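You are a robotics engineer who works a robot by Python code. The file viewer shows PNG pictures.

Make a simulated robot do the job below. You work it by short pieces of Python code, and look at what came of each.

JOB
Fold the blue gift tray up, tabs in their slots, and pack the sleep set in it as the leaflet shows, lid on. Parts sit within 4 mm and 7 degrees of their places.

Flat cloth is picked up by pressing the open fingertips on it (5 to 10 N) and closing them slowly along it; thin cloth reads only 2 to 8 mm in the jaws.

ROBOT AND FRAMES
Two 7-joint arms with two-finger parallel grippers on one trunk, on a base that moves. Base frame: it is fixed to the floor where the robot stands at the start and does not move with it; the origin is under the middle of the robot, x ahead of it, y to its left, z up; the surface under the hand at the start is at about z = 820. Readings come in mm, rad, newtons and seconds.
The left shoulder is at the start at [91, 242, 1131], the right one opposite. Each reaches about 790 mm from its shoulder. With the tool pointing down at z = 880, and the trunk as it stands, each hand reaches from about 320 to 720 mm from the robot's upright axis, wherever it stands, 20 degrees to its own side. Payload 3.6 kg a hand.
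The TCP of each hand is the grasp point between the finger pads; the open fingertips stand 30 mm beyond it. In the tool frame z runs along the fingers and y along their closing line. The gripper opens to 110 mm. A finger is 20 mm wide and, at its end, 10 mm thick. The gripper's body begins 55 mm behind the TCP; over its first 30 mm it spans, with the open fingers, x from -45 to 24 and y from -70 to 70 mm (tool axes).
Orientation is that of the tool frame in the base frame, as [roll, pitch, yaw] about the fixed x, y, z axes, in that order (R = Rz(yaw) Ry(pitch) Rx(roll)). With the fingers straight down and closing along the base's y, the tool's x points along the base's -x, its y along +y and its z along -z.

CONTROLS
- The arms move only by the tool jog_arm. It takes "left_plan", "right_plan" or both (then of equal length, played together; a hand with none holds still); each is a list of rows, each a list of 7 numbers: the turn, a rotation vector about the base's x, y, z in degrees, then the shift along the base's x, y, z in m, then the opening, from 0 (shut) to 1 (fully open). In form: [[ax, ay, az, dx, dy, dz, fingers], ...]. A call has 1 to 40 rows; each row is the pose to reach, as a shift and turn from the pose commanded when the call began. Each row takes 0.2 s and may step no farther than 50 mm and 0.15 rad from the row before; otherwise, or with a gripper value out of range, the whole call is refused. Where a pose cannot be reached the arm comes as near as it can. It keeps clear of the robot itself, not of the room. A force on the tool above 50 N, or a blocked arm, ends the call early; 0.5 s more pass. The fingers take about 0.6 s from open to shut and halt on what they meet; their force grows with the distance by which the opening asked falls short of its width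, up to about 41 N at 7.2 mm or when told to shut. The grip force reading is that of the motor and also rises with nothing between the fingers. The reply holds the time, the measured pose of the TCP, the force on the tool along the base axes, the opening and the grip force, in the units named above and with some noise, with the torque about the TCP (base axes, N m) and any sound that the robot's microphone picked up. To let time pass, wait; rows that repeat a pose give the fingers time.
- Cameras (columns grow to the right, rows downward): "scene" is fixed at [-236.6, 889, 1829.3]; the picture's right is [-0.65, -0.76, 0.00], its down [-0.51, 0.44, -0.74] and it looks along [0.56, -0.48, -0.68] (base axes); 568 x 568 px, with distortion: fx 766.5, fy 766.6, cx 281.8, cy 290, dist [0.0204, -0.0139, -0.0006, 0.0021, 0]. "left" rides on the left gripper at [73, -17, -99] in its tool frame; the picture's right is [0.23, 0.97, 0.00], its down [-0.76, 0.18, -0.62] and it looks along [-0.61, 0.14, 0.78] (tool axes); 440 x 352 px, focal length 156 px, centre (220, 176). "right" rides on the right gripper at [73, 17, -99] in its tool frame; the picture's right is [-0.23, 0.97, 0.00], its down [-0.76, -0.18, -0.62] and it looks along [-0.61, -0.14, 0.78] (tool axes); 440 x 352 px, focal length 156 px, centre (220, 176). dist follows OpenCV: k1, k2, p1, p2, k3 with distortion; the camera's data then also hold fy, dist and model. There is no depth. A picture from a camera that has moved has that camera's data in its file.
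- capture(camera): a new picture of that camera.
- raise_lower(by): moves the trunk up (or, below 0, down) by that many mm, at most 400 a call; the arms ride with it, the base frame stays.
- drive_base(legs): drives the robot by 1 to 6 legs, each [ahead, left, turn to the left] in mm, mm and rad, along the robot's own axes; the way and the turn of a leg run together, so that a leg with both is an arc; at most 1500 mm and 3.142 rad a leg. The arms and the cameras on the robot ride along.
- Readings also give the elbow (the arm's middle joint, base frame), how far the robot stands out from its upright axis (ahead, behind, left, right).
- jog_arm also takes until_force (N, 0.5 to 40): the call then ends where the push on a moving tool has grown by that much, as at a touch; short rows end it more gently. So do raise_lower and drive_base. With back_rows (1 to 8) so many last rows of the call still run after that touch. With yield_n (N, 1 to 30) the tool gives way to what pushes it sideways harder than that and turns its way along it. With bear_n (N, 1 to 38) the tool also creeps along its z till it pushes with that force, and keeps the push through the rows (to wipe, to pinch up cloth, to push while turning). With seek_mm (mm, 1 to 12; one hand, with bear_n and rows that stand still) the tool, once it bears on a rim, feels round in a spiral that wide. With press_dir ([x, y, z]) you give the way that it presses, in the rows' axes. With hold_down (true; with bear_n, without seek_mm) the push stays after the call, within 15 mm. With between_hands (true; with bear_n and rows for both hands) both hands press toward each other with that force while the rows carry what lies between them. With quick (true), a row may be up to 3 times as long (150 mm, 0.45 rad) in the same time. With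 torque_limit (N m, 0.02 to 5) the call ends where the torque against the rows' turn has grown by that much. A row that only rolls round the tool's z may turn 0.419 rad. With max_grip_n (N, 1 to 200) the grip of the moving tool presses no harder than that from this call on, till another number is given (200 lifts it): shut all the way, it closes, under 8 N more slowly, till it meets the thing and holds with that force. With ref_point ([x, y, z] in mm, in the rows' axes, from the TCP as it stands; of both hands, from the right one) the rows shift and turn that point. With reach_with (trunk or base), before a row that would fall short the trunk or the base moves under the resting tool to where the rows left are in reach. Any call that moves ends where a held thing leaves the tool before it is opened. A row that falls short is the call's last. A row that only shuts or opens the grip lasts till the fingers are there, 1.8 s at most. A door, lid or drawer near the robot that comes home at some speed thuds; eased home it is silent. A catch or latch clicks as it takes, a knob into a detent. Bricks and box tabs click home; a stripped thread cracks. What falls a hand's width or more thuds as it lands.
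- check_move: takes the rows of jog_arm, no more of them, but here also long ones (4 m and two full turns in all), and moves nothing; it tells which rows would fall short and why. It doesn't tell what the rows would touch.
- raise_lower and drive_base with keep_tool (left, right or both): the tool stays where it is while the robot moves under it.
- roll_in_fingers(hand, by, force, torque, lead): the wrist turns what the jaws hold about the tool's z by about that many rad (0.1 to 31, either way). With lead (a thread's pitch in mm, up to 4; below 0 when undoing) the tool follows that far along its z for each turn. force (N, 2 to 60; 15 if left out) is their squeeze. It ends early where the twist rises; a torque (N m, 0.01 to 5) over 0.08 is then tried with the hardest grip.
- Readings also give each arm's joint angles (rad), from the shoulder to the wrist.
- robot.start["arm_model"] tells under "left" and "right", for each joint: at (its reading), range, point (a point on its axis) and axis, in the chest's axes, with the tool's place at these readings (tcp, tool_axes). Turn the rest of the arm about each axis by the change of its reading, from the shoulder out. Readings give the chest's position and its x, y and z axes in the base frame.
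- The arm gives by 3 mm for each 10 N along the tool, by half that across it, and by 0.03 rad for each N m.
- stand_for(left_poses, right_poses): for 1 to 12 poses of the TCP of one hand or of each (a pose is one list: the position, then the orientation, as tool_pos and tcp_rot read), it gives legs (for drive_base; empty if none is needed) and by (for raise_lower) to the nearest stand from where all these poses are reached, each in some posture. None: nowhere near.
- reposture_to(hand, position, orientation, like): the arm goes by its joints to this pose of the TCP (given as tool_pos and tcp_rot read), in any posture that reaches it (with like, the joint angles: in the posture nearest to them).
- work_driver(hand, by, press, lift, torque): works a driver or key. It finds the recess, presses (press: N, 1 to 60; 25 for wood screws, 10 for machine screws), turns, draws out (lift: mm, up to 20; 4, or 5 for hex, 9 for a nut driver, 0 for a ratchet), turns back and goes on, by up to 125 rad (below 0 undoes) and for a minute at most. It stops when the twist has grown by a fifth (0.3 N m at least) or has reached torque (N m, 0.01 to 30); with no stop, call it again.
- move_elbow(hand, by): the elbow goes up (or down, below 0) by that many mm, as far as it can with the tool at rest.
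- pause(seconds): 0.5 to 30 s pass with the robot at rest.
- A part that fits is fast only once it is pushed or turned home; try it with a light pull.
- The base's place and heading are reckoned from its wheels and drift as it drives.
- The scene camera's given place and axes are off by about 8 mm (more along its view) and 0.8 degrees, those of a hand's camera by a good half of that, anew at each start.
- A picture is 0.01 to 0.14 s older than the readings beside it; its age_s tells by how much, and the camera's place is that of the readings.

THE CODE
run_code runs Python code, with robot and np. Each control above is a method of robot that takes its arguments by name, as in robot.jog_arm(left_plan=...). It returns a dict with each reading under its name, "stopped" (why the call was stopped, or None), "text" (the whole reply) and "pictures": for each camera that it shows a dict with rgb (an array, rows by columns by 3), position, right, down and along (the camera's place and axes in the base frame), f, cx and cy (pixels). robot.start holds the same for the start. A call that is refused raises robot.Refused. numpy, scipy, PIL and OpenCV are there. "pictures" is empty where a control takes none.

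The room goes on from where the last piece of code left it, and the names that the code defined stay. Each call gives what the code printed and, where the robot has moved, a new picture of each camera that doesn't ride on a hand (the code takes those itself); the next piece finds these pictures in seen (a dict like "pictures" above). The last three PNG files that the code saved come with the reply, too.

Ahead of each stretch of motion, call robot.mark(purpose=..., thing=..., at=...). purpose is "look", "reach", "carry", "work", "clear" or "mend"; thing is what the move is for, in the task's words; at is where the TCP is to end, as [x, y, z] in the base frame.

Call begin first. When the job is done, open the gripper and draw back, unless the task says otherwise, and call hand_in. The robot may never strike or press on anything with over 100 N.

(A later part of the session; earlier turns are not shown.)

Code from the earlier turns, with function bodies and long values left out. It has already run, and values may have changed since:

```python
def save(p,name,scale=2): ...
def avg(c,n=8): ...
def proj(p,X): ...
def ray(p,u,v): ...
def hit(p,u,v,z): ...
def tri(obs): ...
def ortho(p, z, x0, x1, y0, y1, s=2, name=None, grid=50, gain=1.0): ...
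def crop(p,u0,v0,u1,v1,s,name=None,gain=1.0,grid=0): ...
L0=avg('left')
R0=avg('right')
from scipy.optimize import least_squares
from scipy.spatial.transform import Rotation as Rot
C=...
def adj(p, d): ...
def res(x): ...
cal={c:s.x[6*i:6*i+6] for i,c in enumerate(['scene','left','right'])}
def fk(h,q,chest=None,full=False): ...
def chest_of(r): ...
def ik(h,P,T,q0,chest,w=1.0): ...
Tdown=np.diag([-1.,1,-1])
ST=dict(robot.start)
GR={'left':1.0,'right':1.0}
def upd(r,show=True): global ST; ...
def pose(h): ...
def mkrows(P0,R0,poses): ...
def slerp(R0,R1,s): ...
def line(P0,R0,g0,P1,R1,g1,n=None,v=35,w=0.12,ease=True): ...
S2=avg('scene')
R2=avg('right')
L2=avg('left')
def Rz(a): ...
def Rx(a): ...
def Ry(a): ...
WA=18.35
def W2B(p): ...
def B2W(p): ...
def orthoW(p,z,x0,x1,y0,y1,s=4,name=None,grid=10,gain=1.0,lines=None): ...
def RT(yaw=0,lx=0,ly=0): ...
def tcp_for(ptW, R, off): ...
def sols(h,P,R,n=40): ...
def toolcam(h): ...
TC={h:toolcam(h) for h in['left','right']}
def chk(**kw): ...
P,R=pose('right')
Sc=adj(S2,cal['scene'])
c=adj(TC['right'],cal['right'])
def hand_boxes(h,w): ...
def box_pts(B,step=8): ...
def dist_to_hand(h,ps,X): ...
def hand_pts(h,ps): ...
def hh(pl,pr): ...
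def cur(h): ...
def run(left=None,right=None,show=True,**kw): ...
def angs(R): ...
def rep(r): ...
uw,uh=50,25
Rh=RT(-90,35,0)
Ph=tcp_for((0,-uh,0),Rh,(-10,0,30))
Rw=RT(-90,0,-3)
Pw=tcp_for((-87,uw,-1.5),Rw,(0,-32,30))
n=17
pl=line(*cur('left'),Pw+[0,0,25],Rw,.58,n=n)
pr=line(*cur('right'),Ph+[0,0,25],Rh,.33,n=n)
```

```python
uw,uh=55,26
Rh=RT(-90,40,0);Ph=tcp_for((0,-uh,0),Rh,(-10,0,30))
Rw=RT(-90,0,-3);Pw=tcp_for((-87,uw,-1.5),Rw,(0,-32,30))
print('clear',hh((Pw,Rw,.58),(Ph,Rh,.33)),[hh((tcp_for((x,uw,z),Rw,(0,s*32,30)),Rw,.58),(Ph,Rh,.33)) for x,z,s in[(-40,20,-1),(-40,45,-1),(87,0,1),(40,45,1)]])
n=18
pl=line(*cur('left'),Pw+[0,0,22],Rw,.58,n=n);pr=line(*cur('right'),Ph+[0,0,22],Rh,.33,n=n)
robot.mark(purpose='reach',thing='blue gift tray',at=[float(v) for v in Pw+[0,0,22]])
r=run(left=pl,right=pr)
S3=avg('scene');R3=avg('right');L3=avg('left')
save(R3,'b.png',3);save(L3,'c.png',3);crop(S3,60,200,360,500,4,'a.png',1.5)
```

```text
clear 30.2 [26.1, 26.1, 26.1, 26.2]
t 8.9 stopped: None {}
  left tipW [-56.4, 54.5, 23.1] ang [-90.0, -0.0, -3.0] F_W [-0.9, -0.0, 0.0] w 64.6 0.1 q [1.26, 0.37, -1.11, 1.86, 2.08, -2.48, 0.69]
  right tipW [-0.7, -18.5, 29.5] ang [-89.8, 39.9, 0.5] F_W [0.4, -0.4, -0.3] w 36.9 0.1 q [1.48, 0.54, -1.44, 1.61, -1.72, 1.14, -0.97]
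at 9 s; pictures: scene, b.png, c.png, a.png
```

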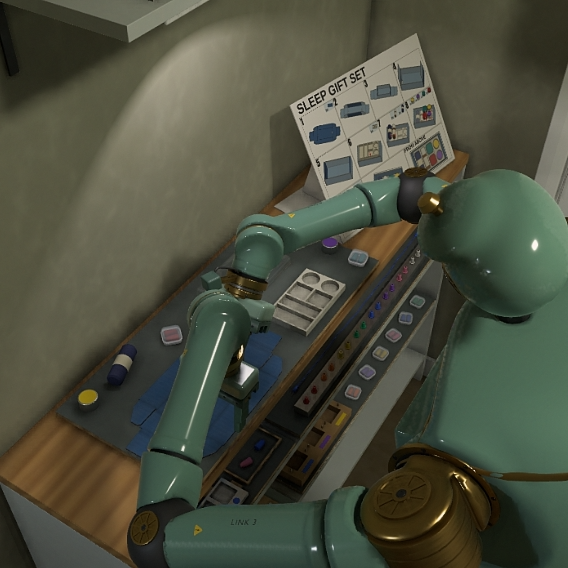

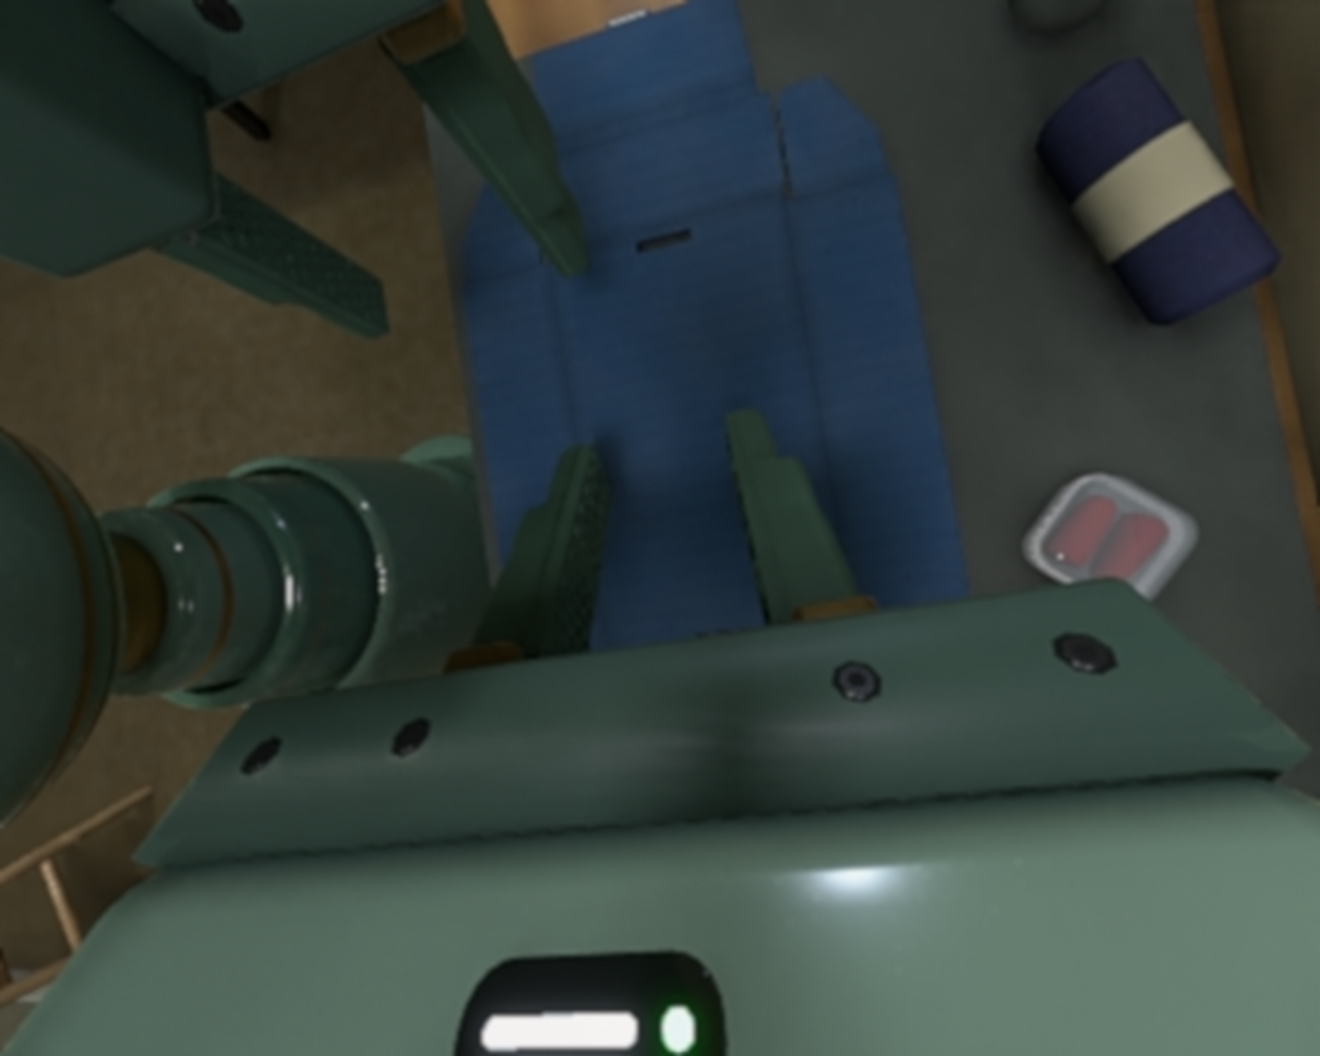

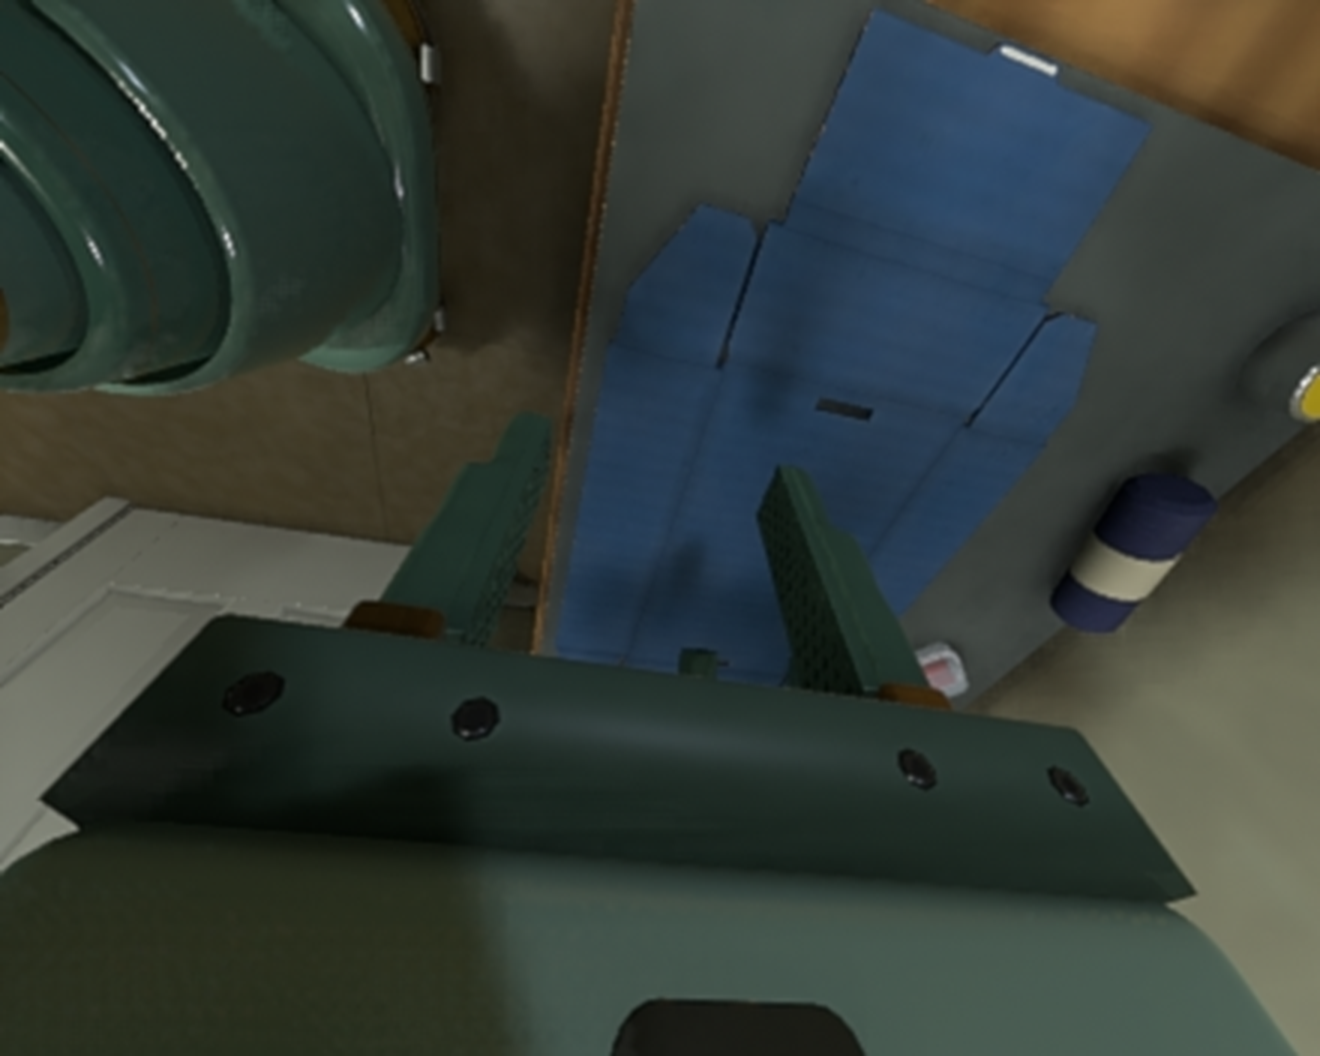

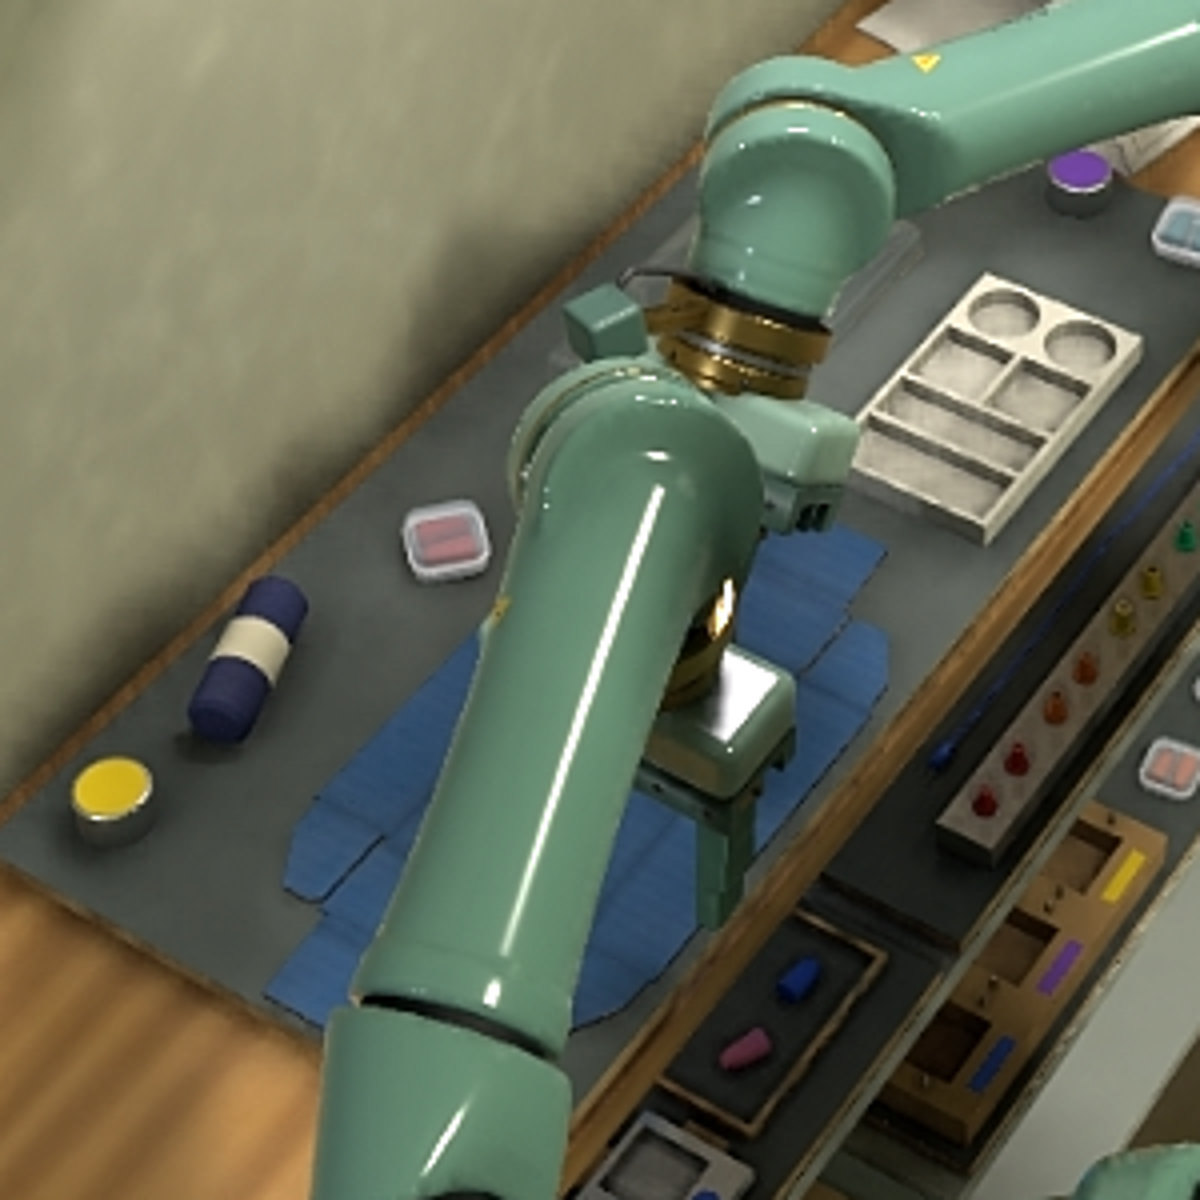

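```python
ST3=dict(ST)
crop(L3,160,0,400,190,6,'a.png',2.0,grid=10)
crop(R3,100,0,340,190,6,'b.png',2.4,grid=10)
crop(L2,0,70,140,200,9,'c.png',1.8,grid=10)
```

```text
at 9 s; pictures: a.png, b.png, c.png
```

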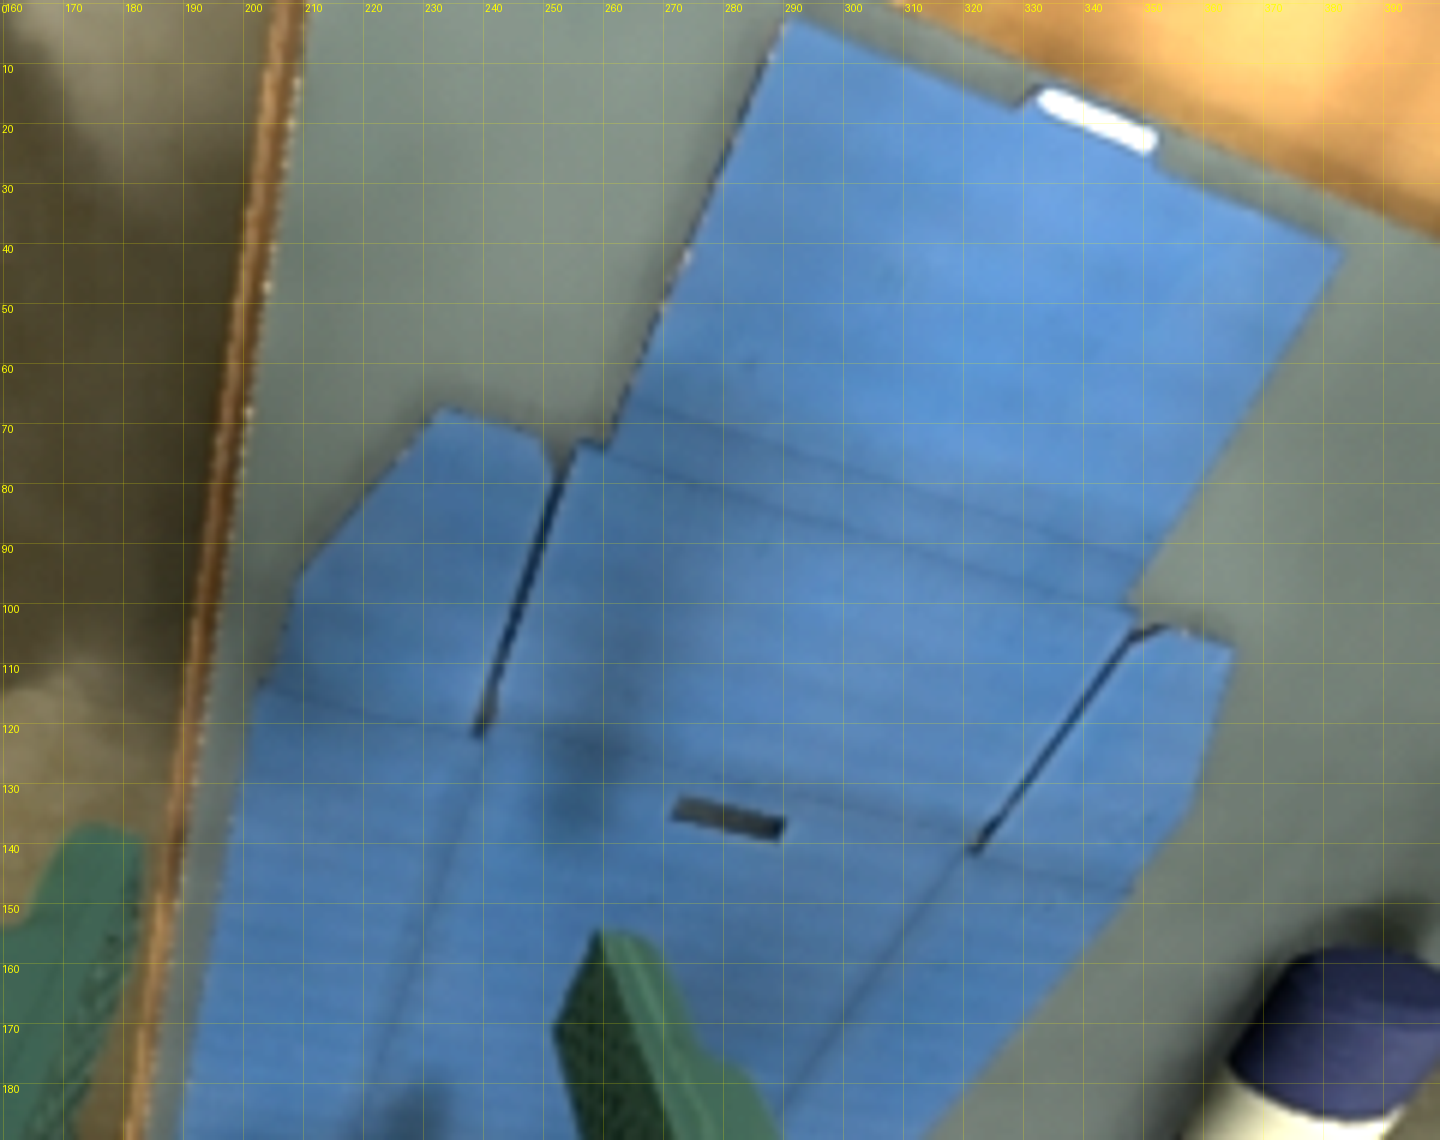

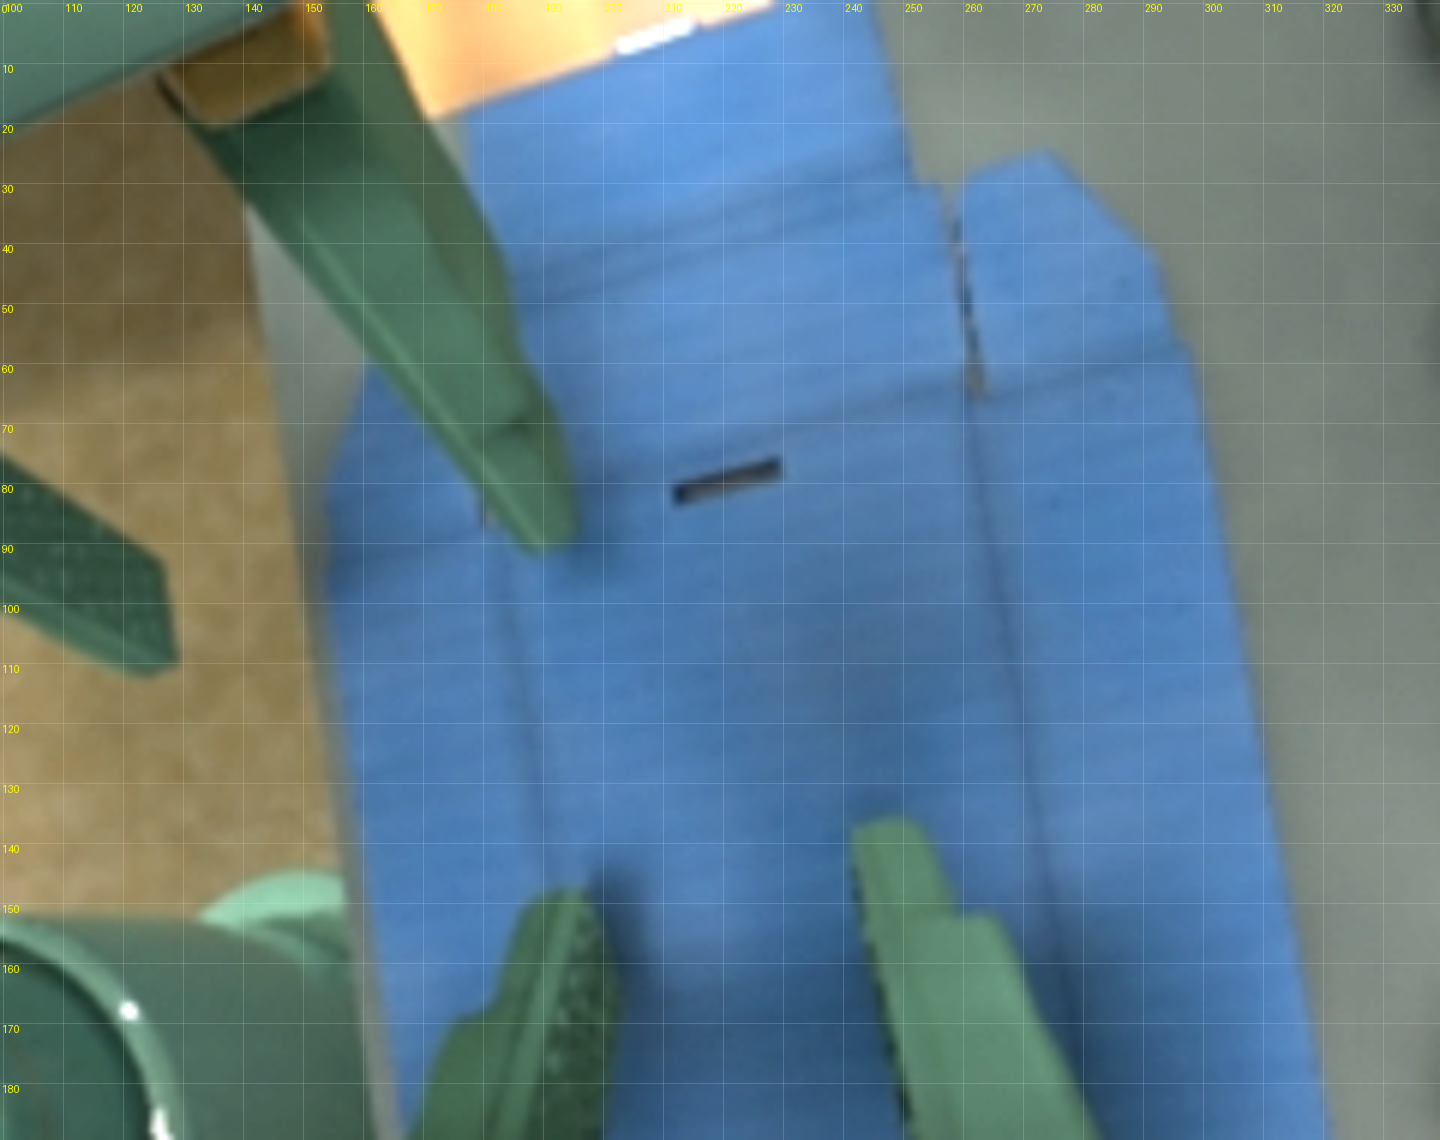

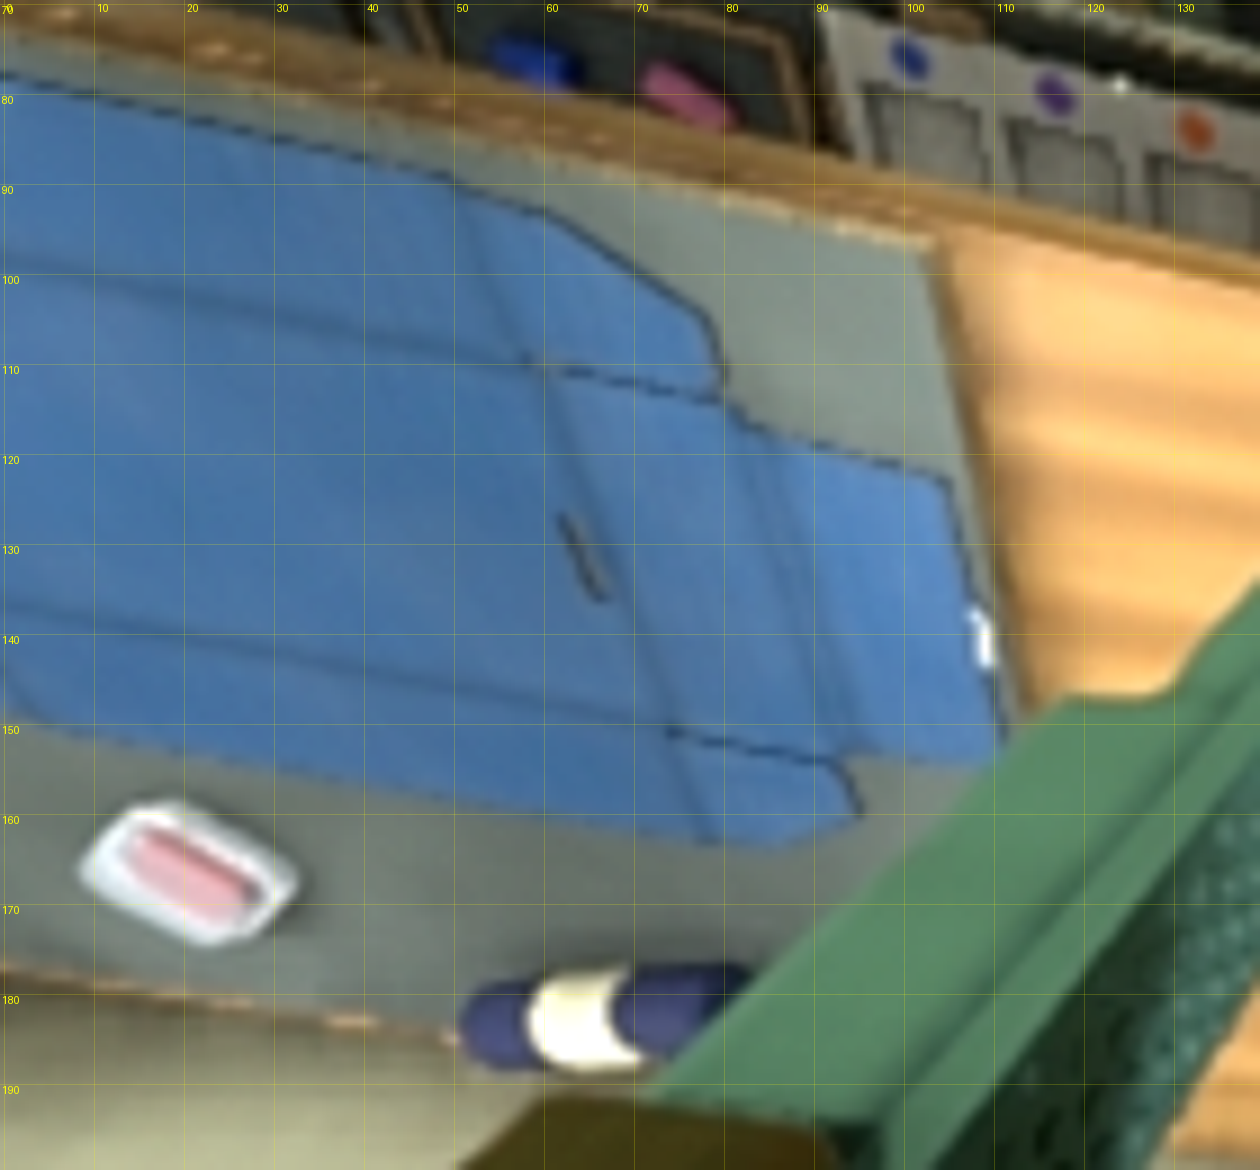

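```python
crop(R2,200,80,440,210,6,'a.png',1.8,grid=10)
crop(S2,115,310,295,480,8,'b.png',1.8,grid=10)
```

```text
at 9 s; pictures: a.png, b.png
```

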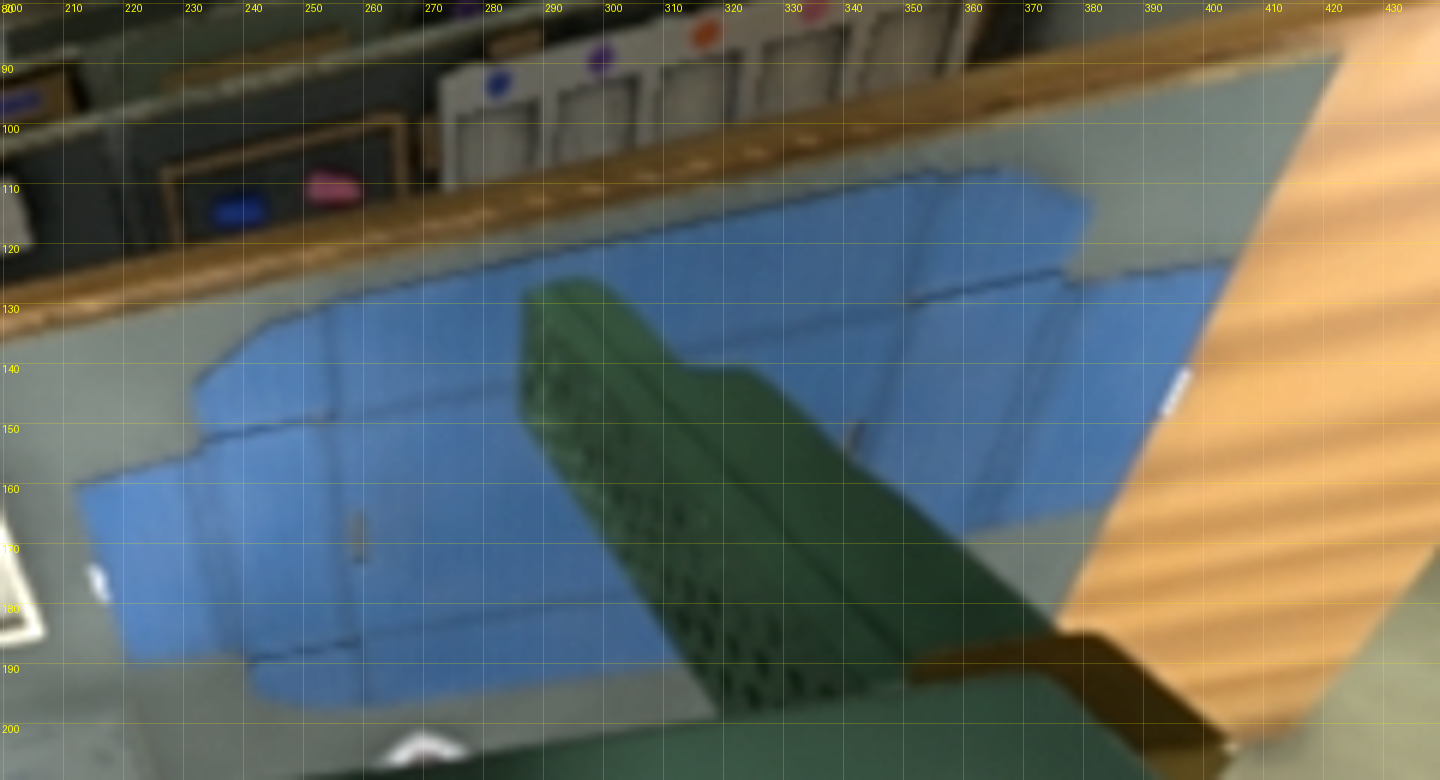

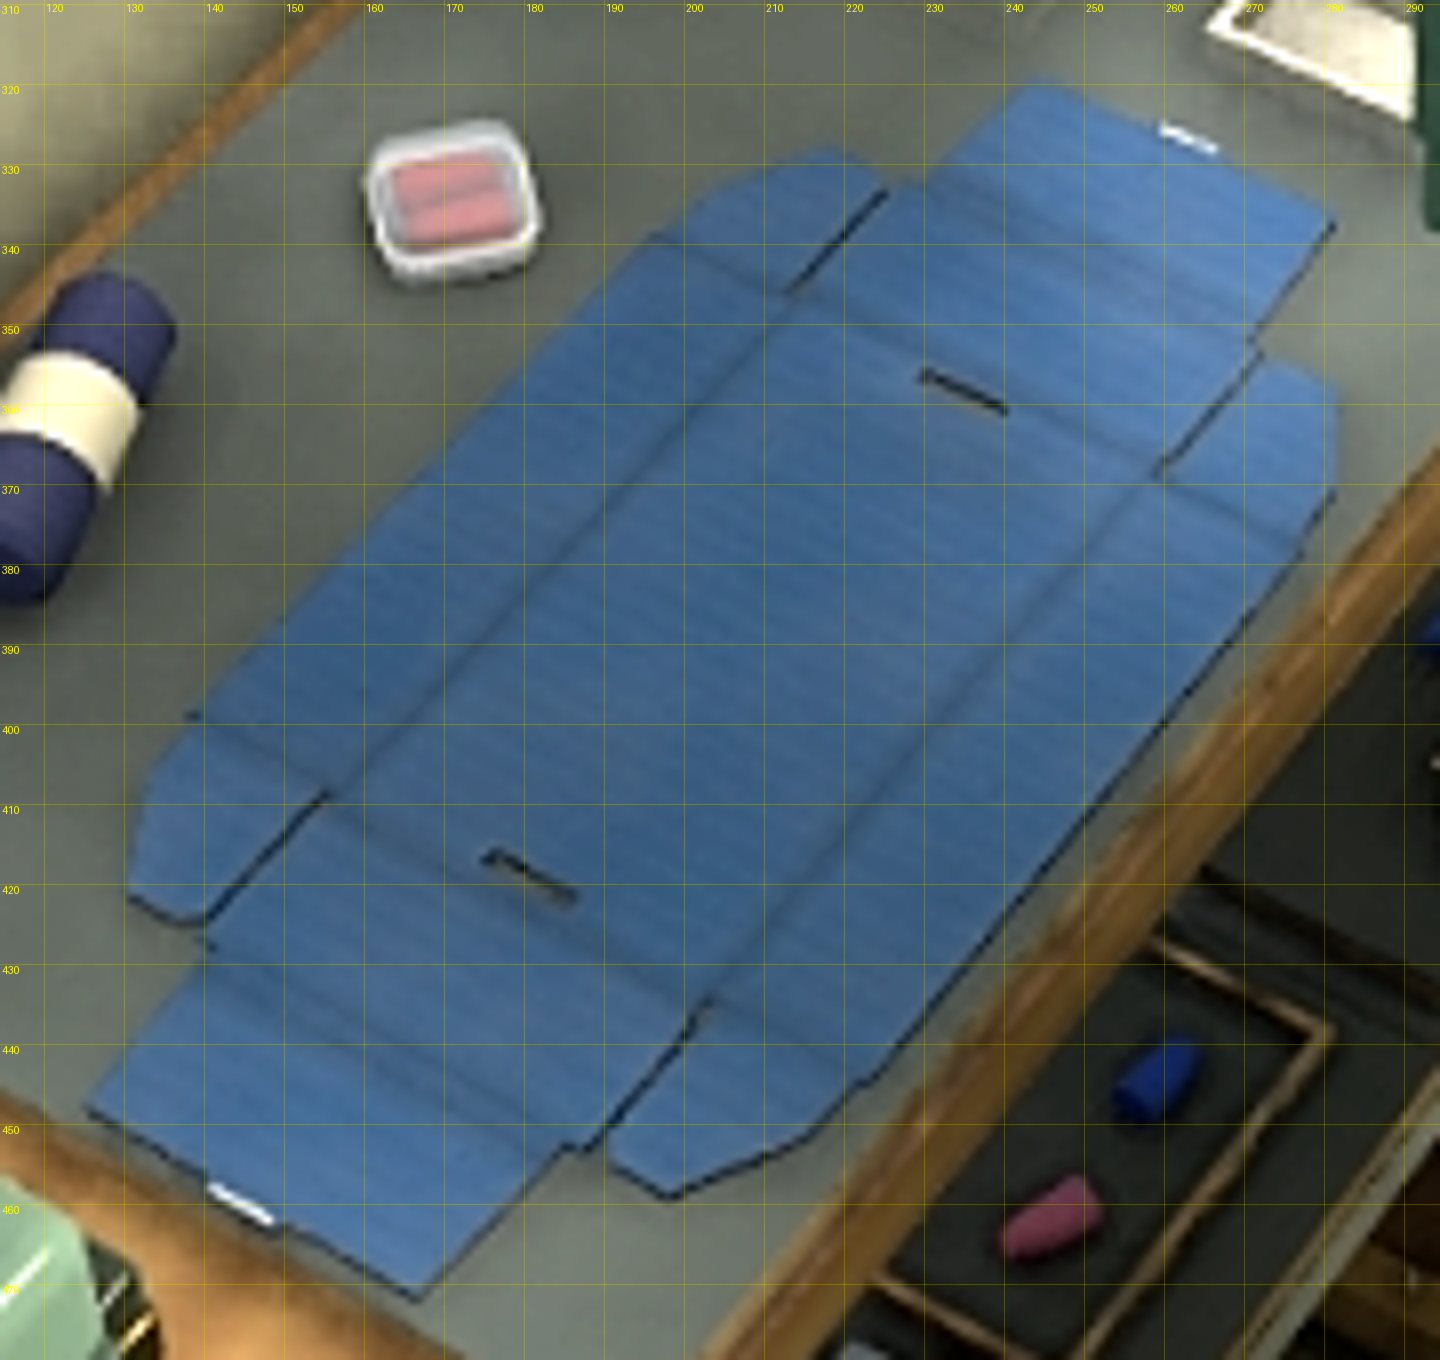

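```python
V=dict(S=(S2,'scene',0),L0=(L0,'left',1),R0=(R0,'right',1),L2=(L2,'left',0),R2=(R2,'right',0),L3=(L3,'left',0),R3=(R3,'right',0))
C2={}
for k,o in C.items():
    if k in('matFR','insFR','insBR','insFL','purple','blue','pink','leaf','matFL'): C2[k]={{'S':'S','L':'L0','R':'R0'}[c]:uv for c,uv in o.items()}
C2.update(dict(
slotL=dict(S=(180.7,419.0),L0=(266.3,131.3),L2=(64.6,131.3),L3=(281,135.9),R3=(220.7,79.7)),
slotR=dict(S=(234.7,358.7),L0=(196.8,137),R2=(259.2,169)),
tabL=dict(S=(144.5,460),L0=(308.8,127.7),L2=(108.7,140.4),L3=(342.5,19.6),R3=(208.7,5.6),R2=(395.5,145)),
tabR=dict(S=(263,326.7),L0=(157.3,139.7),R0=(375,79.5),R2=(215.8,176.8)),
inLn=dict(S=(166.3,471.2),L0=(313,108),L2=(104.3,123),L3=(291.3,1.7),R2=(404.5,123)),
inLf=dict(S=(125.5,448),L0=(302.5,144.5),L3=(384,40.7),R2=(384.5,164)),
inRn=dict(S=(281.5,336.5),L0=(152,122),R0=(376,55),R2=(211.5,160.3)),
inRf=dict(S=(244,318.5),L0=(163.3,155.2),R0=(375.5,99.3),R2=(220.5,190)),
cutLn=dict(S=(203,434.5),L3=(239,122.3),L2=(58.5,109.7),R2=(350.5,130),R3=(180.3,87.5)),
cutLf=dict(S=(155.5,408.6),L3=(321.5,141.8),L2=(73.7,150.8),R3=(262.3,65.7),L0=(266.3,150.3)),
cutRn=dict(S=(259,368.5),R2=(255,149),L0=(190.5,115)),
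cutRf=dict(S=(213,346),R2=(258.7,186.5),L0=(198.3,155.5),R0=(431,77.3)),
earLn=dict(S=(198,458.3),L3=(233,67.2),L2=(77.7,104.7),R2=(381.5,113.3),L0=(293.5,96)),
earLf=dict(S=(130.5,421),L3=(365.5,107.3),R3=(274,24.2),L2=(94.7,160.5)),
wallLn=dict(S=(223.3,444.2),L3=(202,113.5),L2=(49.3,89.6),R2=(356,108.5),R3=(153.5,94.5)),
wallLf=dict(S=(138.3,398.5),L3=(348.5,147.8),R3=(297.5,57.2),L2=(78.5,163.5)),
dotB=dict(S=(236,500.3),L0=(238.3,79.3),L2=(100.6,76.2),R2=(282.5,93.4)),
dotP=dict(S=(221.5,519.8),L0=(253.3,77.8),L2=(116.8,80.2),R2=(299.6,89.3)),
dotO=dict(S=(206,540),L0=(268.5,76.3),L2=(132.5,84.2),R2=(317,85.2))))
PADS={'left':[(1,-54.8,(155,133)),(-1,-54.8,(155.2,153.5)),(1,54.8,(282.7,159.7)),(-1,54.8,(273.3,175.3)),(1,-32.3,(183.3,139)),(1,32.3,(258.7,154.6)),(-1,32.3,(251.7,170.7))],
'right':[(1,54.95,(286.5,128)),(-1,54.95,(286,149)),(1,-54.95,(158,155.7)),(-1,-54.95,(167.2,172.7)),(1,18.45,(241.4,137.3)),(1,-18.45,(197.3,147.3))]}
for h in TC: TC[h]['position']=np.array([73.,-17 if h=='left' else 17,-99])
def adj(p,d):
    M=np.stack([p['right'],p['down'],p['along']],1)
    u,_,vt=np.linalg.svd(M);M=u@vt
    M2=M@Rot.from_rotvec(np.radians(d[:3])).as_matrix()
    q=dict(p);q['right'],q['down'],q['along']=M2.T;q['position']=p['position']+M@d[3:6]
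    if p.get('dist') is None:
        q['cx']=p['cx']-.5;q['cy']=p['cy']-.5
        if len(d)>6:q['f']=p['f']*(1+d[6]/100)
    return q
def shiftcam(p,R,t):
    q=dict(p)
    for k in['right','down','along']:q[k]=R@p[k]
    q['position']=R@p['position']+t;return q
names=list(C2);hv=[k for k in V if k!='S']
def unpack(x):
    cal={'scene':x[0:6],'left':x[6:13],'right':x[13:20]};od=x[20:23];pad=x[23:25];nz=x[25:25+6*len(hv)].reshape(-1,6);X=x[25+6*len(hv):].reshape(-1,3)
    cs={}
    for k,(p,c,pre) in V.items():
        d=cal[c].copy()
        if k!='S':d[:6]+=nz[hv.index(k)]
        q=adj(p,d)
        if pre:q=shiftcam(q,Rz(od[2]),np.r_[od[:2],0])
        cs[k]=q
    return cal,od,pad,nz,X,cs
def res(x,usepad=True,fs=3):
    cal,od,pad,nz,X,cs=unpack(x);r=[]
    for k,Xk in zip(names,X):
        for c,uv in C2[k].items(): r+=list((proj(cs[c],Xk[None])[0]-uv)/.5)
    if usepad:
        for h in PADS:
            c=adj(TC[h],cal[h])
            for sx,y,uv in PADS[h]: r+=list((proj(c,np.array([[sx*pad[0],y,pad[1]]]))[0]-uv)/.5)
    r+=list(cal['scene']/[.8,.8,.8,8,8,14])
    for h in['left','right']: r+=list(cal[h]/[.4,.4,.4,3,3,6,fs])
    r+=list(od/[5,5,.5])+[(pad[0]-10)/1,(pad[1]-30)/3]+list((nz/[.06,.06,.06,.3,.3,.3]).ravel())
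    return np.array(r)
cs0={k:adj(p,cal[c]) for k,(p,c,_) in V.items()}
X0=np.array([tri([(cs0[c],*uv) for c,uv in C2[k].items()])[0] for k in names])
x0=np.r_[np.zeros(23),10,30,np.zeros(6*len(hv)),X0.ravel()]
for usepad,fs in[(False,.01),(False,5),(True,.01),(True,5)]:
    s=least_squares(res,x0,kwargs=dict(usepad=usepad,fs=fs),loss='soft_l1',f_scale=1.5,x_scale='jac',max_nfev=30)
    ca,od,pad,nz,X,cs=unpack(s.x)
    print(usepad,fs,'cost',round(s.cost,1),{k:v.round(2).tolist() for k,v in ca.items()},od.round(2),pad.round(1),'slotL',B2W(X[names.index('slotL')]).round(1))
for k,Xk in zip(names,X):print(k,B2W(Xk).round(1))
```

```text
False 0.01 cost 34.0 {'scene': [-0.81, 0.59, 0.21, -6.41, 2.4, -8.34], 'left': [-0.17, -0.08, 0.39, -1.51, -3.48, 6.84, 0.0], 'right': [0.15, -0.2, 0.2, -1.88, -1.01, 8.85, -0.0]} [-1.87  1.27 -0.42] [10. 30.] slotL [ 7.2 73.2 -8.9]
False 5 cost 33.5 {'scene': [-0.8, 0.55, 0.26, -5.64, 2.9, -8.19], 'left': [-0.2, -0.12, 0.38, -1.17, -3.64, 6.07, 0.44], 'right': [0.12, -0.22, 0.22, -1.54, -1.18, 8.41, 0.25]} [-2.16  1.51 -0.42] [10. 30.] slotL [ 7.4 73.4 -9.2]
True 0.01 cost 42.8 {'scene': [-0.79, 0.65, 0.06, -9.15, 3.54, -5.6], 'left': [-0.08, -0.16, 0.23, -0.21, -4.13, 9.05, 0.0], 'right': [0.25, -0.31, 0.12, -0.61, -0.46, 10.53, 0.0]} [-1.24  1.32 -0.43] [ 9.4 28. ] slotL [  8.   73.2 -10.8]
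True 5 cost 42.5 {'scene': [-0.78, 0.64, 0.1, -8.75, 3.98, -5.07], 'left': [-0.09, -0.2, 0.24, -0.09, -4.11, 8.55, 0.32], 'right': [0.3, -0.25, 0.14, -0.77, -0.31, 9.71, 0.55]} [-1.6   1.55 -0.43] [ 9.5 28. ] slotL [  8.   73.2 -10.9]
matFL [-82.  169.3 -18.8]
matFR [ -95.  -447.9  -14.5]
insFR [ -75.4 -340.3   -3.4]
insBR [  10.5 -343.6   -4.8]
insFL [ -72.9 -193.    -1.4]
purple [   5.9 -428.9    3.7]
blue [ -60.4 -426.2   -4. ]
pink [128.8 -65.1  -1.7]
leaf [  -7.3 -462.6  -17.9]
slotL [  8.   73.2 -10.9]
slotR [  5.1 -80.3 -11.1]
tabL [  9.9 163.6 -10.7]
tabR [   3.9 -171.8  -12.5]
inLn [-30.2 163.  -11.7]
inLf [ 50.8 161.3 -11.8]
inRn [ -36.8 -169.1  -13.6]
inRf [  44.3 -171.5  -12.4]
cutLn [-40.3  78.2 -11.4]
cutLf [ 56.1  76.1 -11.1]
cutRn [-42.8 -83.6 -11.8]
cutRf [ 53.9 -85.9 -11.6]
earLn [-58.2 119.7 -11.6]
earLf [ 75.8 117.2 -10.7]
wallLn [-76.9  78.2 -11.3]
wallLf [ 93.4  74.8 -11.6]
dotB [ -64.    36.2 -243. ]
dotP [ -63.2   82.  -243.1]
dotO [ -61.8  127.9 -243.3]
at 9 s; pictures: none, as the robot has not moved
```

```python
s=least_squares(res,x0,kwargs=dict(usepad=True,fs=.01),loss='soft_l1',f_scale=1.5,x_scale='jac',max_nfev=40)
cal,od,pad,nz,X,cs=unpack(s.x);PT=dict(zip(names,X))
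WO=np.mean([PT[k] for k in['slotL','slotR','cutLn','cutLf','cutRn','cutRf']],0)
d=sum(PT[a]-PT[b] for a,b in[('tabL','tabR'),('inLn','inRn'),('inLf','inRf'),('cutLn','cutRn'),('cutLf','cutRf')])
WA=float(np.degrees(np.arctan2(-d[0],d[1])));print(WO,WA)
for k in names[9:25]:print(k,B2W(PT[k]).round(1))
def cam(c,n=6): return adj(avg(c,n),cal[c])
rep(ST)
Rh=RT(-90,40,0);Ph=tcp_for((0,-24,0),Rh,(-10,0,29))
Rw=RT(-90,0,-3);Pw=tcp_for((-88,55,-1.5),Rw,(0,-32.3,29))
robot.mark(purpose='reach',thing='blue gift tray',at=[float(v) for v in Ph])
r=run(left=line(*cur('left'),Pw+[0,0,6],Rw,.58,n=4),right=line(*cur('right'),Ph+[0,0,5],Rh,.33,n=4))
robot.mark(purpose='work',thing='blue gift tray',at=[float(v) for v in Ph])
P,R=pose('right')
r=run(right=[(P-[0,0,1.2*i],R,.33) for i in range(1,11)],until_force=3)
P,R=pose('right');print('contact edge',B2W(P+R@[-10,0,30]))
```

```text
[458.96990764 448.01128066 832.2757498 ] 17.348715984711315
slotL [-0.  77.   0.4]
slotR [ -0.3 -76.6   0.3]
tabL [  0.2 167.4   0.6]
tabR [   0.2 -168.3   -1.1]
inLn [-39.9 166.   -0.4]
inLf [ 41.1 165.8  -0.5]
inRn [ -40.5 -166.4   -2.4]
inRf [  40.6 -167.2   -1. ]
cutLn [-48.4  81.1  -0.1]
cutLf [48.  80.7  0.2]
cutRn [-48.1 -80.8  -0.4]
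cutRf [ 48.8 -81.5  -0.4]
earLn [-67.  122.2  -0.4]
earLf [ 67.  122.2   0.6]
wallLn [-85.   80.5   0. ]
wallLf [85.3 80.1 -0.3]
t 8.9 stopped: None {}
  left tipW [-64.0, 57.2, 34.4] ang [-89.0, 0.1, -3.0] F_W [-0.9, -0.0, 0.0] w 64.6 0.1 q [1.26, 0.37, -1.11, 1.86, 2.08, -2.48, 0.69]
  right tipW [-7.1, -14.9, 40.7] ang [-88.5, 39.9, 1.4] F_W [0.4, -0.4, -0.3] w 36.9 0.1 q [1.48, 0.54, -1.44, 1.61, -1.72, 1.14, -0.97]
t 10.2 stopped: None {}
  left tipW [-55.2, 55.6, 1.5] ang [-90.0, -0.0, -2.7] F_W [0.5, -0.3, -0.1] w 64.6 0.1 q [1.16, 0.33, -1.07, 1.79, 1.94, -2.45, 0.57]
  right tipW [1.5, -15.3, 8.0] ang [-89.7, 39.6, -0.0] F_W [0.3, -1.0, 0.0] w 36.9 0.1 q [1.43, 0.52, -1.46, 1.56, -1.74, 1.09, -1.0]
t 11.7 stopped: stopped in row 5 (right hand): the force on the tool changed by as much as was asked; the commanded pose now lies on the row's line, as far along as the tool got {'stopped in row 5 (right hand)': "the force on the tool changed by as much as was asked; the commanded pose now lies on the row's line, as far along as the tool got"}
  left tipW [-55.2, 55.9, 1.7] ang [-90.0, 0.1, -2.7] F_W [-0.6, -0.5, -0.6] w 64.6 0.2 q [1.16, 0.33, -1.07, 1.79, 1.94, -2.45, 0.57]
  right tipW [-0.2, -14.9, 7.9] ang [-89.7, 39.7, -0.1] F_W [-0.3, 0.3, -0.9] w 36.9 0.1 q [1.42, 0.52, -1.46, 1.55, -1.74, 1.08, -1.0]
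contact edge [ -0.11455154 -22.54980402   1.5448262 ]
at 12 s; pictures: scene
```

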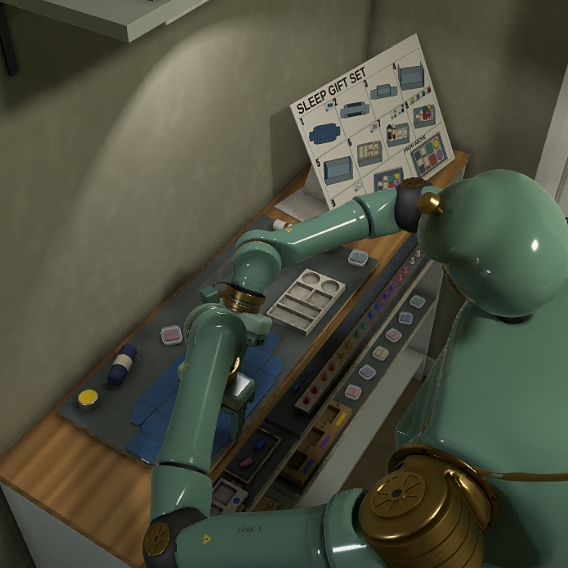

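```python
print(r['text'])
rs=[robot.capture(camera='left') for _ in range(6)]
print(rs[0].keys())
for q in rs: print(q.get('time'),q.get('left_tool_pos'),q.get('right_tool_pos'),q.get('left_ft_force'),q.get('right_ft_force'),q['pictures']['left']['position'])
L4=cam('left');R4=cam('right')
crop(L4,130,60,330,230,6,'a.png',2.0);crop(R4,60,30,330,220,5,'b.png',2.4)
orthoW(L4,0,-110,110,-20,185,5,'c.png',gain=1.8)
```

```text
time: 11.7
left_tool_pos: [388.3, 484.4, 863.9]
left_tcp_rot: [3.094, -0.002, 1.873]
left_ft_force: [-0.4, -0.7, -0.6]
left_ft_torque: [0.05, 0.01, -0.03]
left_width: 64.6
left_finger_force: 0.2
left_joint angles: [1.161, 0.333, -1.068, 1.791, 1.939, -2.452, 0.571]
left_elbow: [189.8, 681.9, 967.8]
right_tool_pos: [468.9, 415.5, 863.3]
right_tcp_rot: [3.135, -0.692, 1.882]
right_ft_force: [-0.4, 0.2, -0.9]
right_ft_torque: [0.01, 0.0, 0.01]
right_width: 36.9
right_finger_force: 0.1
right_joint angles: [1.424, 0.52, -1.461, 1.552, -1.738, 1.084, -0.997]
right_elbow: [411.0, 28.1, 1038.1]
right joints allow a turn about the tool's z of: [4.538, -1.92]
trunk travel left (down, up): [-248.0, 515.0]
robot x, y, heading: [-44.6, 274.5, 0.306]
stands out: [591.0, 292.0, 387.0, 439.0]
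chest position: [22.4, 295.8, 1135.1]
chest axes: [[0.9345, 0.2954, -0.1986], [-0.3014, 0.9535, 0.0], [0.1893, 0.0599, 0.9801]]
stopped in row 5 (right hand): the force on the tool changed by as much as was asked; the commanded pose now lies on the row's line, as far along as the tool got
dict_keys(['stopped', 'text', 'taken', 'pictures'])
None None None None None [344.9 547.8 961.2]
None None None None None [344.9 547.8 961.2]
None None None None None [344.9 547.8 961.2]
None None None None None [344.9 547.8 961.2]
None None None None None [344.9 547.8 961.2]
None None None None None [344.9 547.8 961.2]
at 12 s; pictures: a.png, b.png, c.png
```

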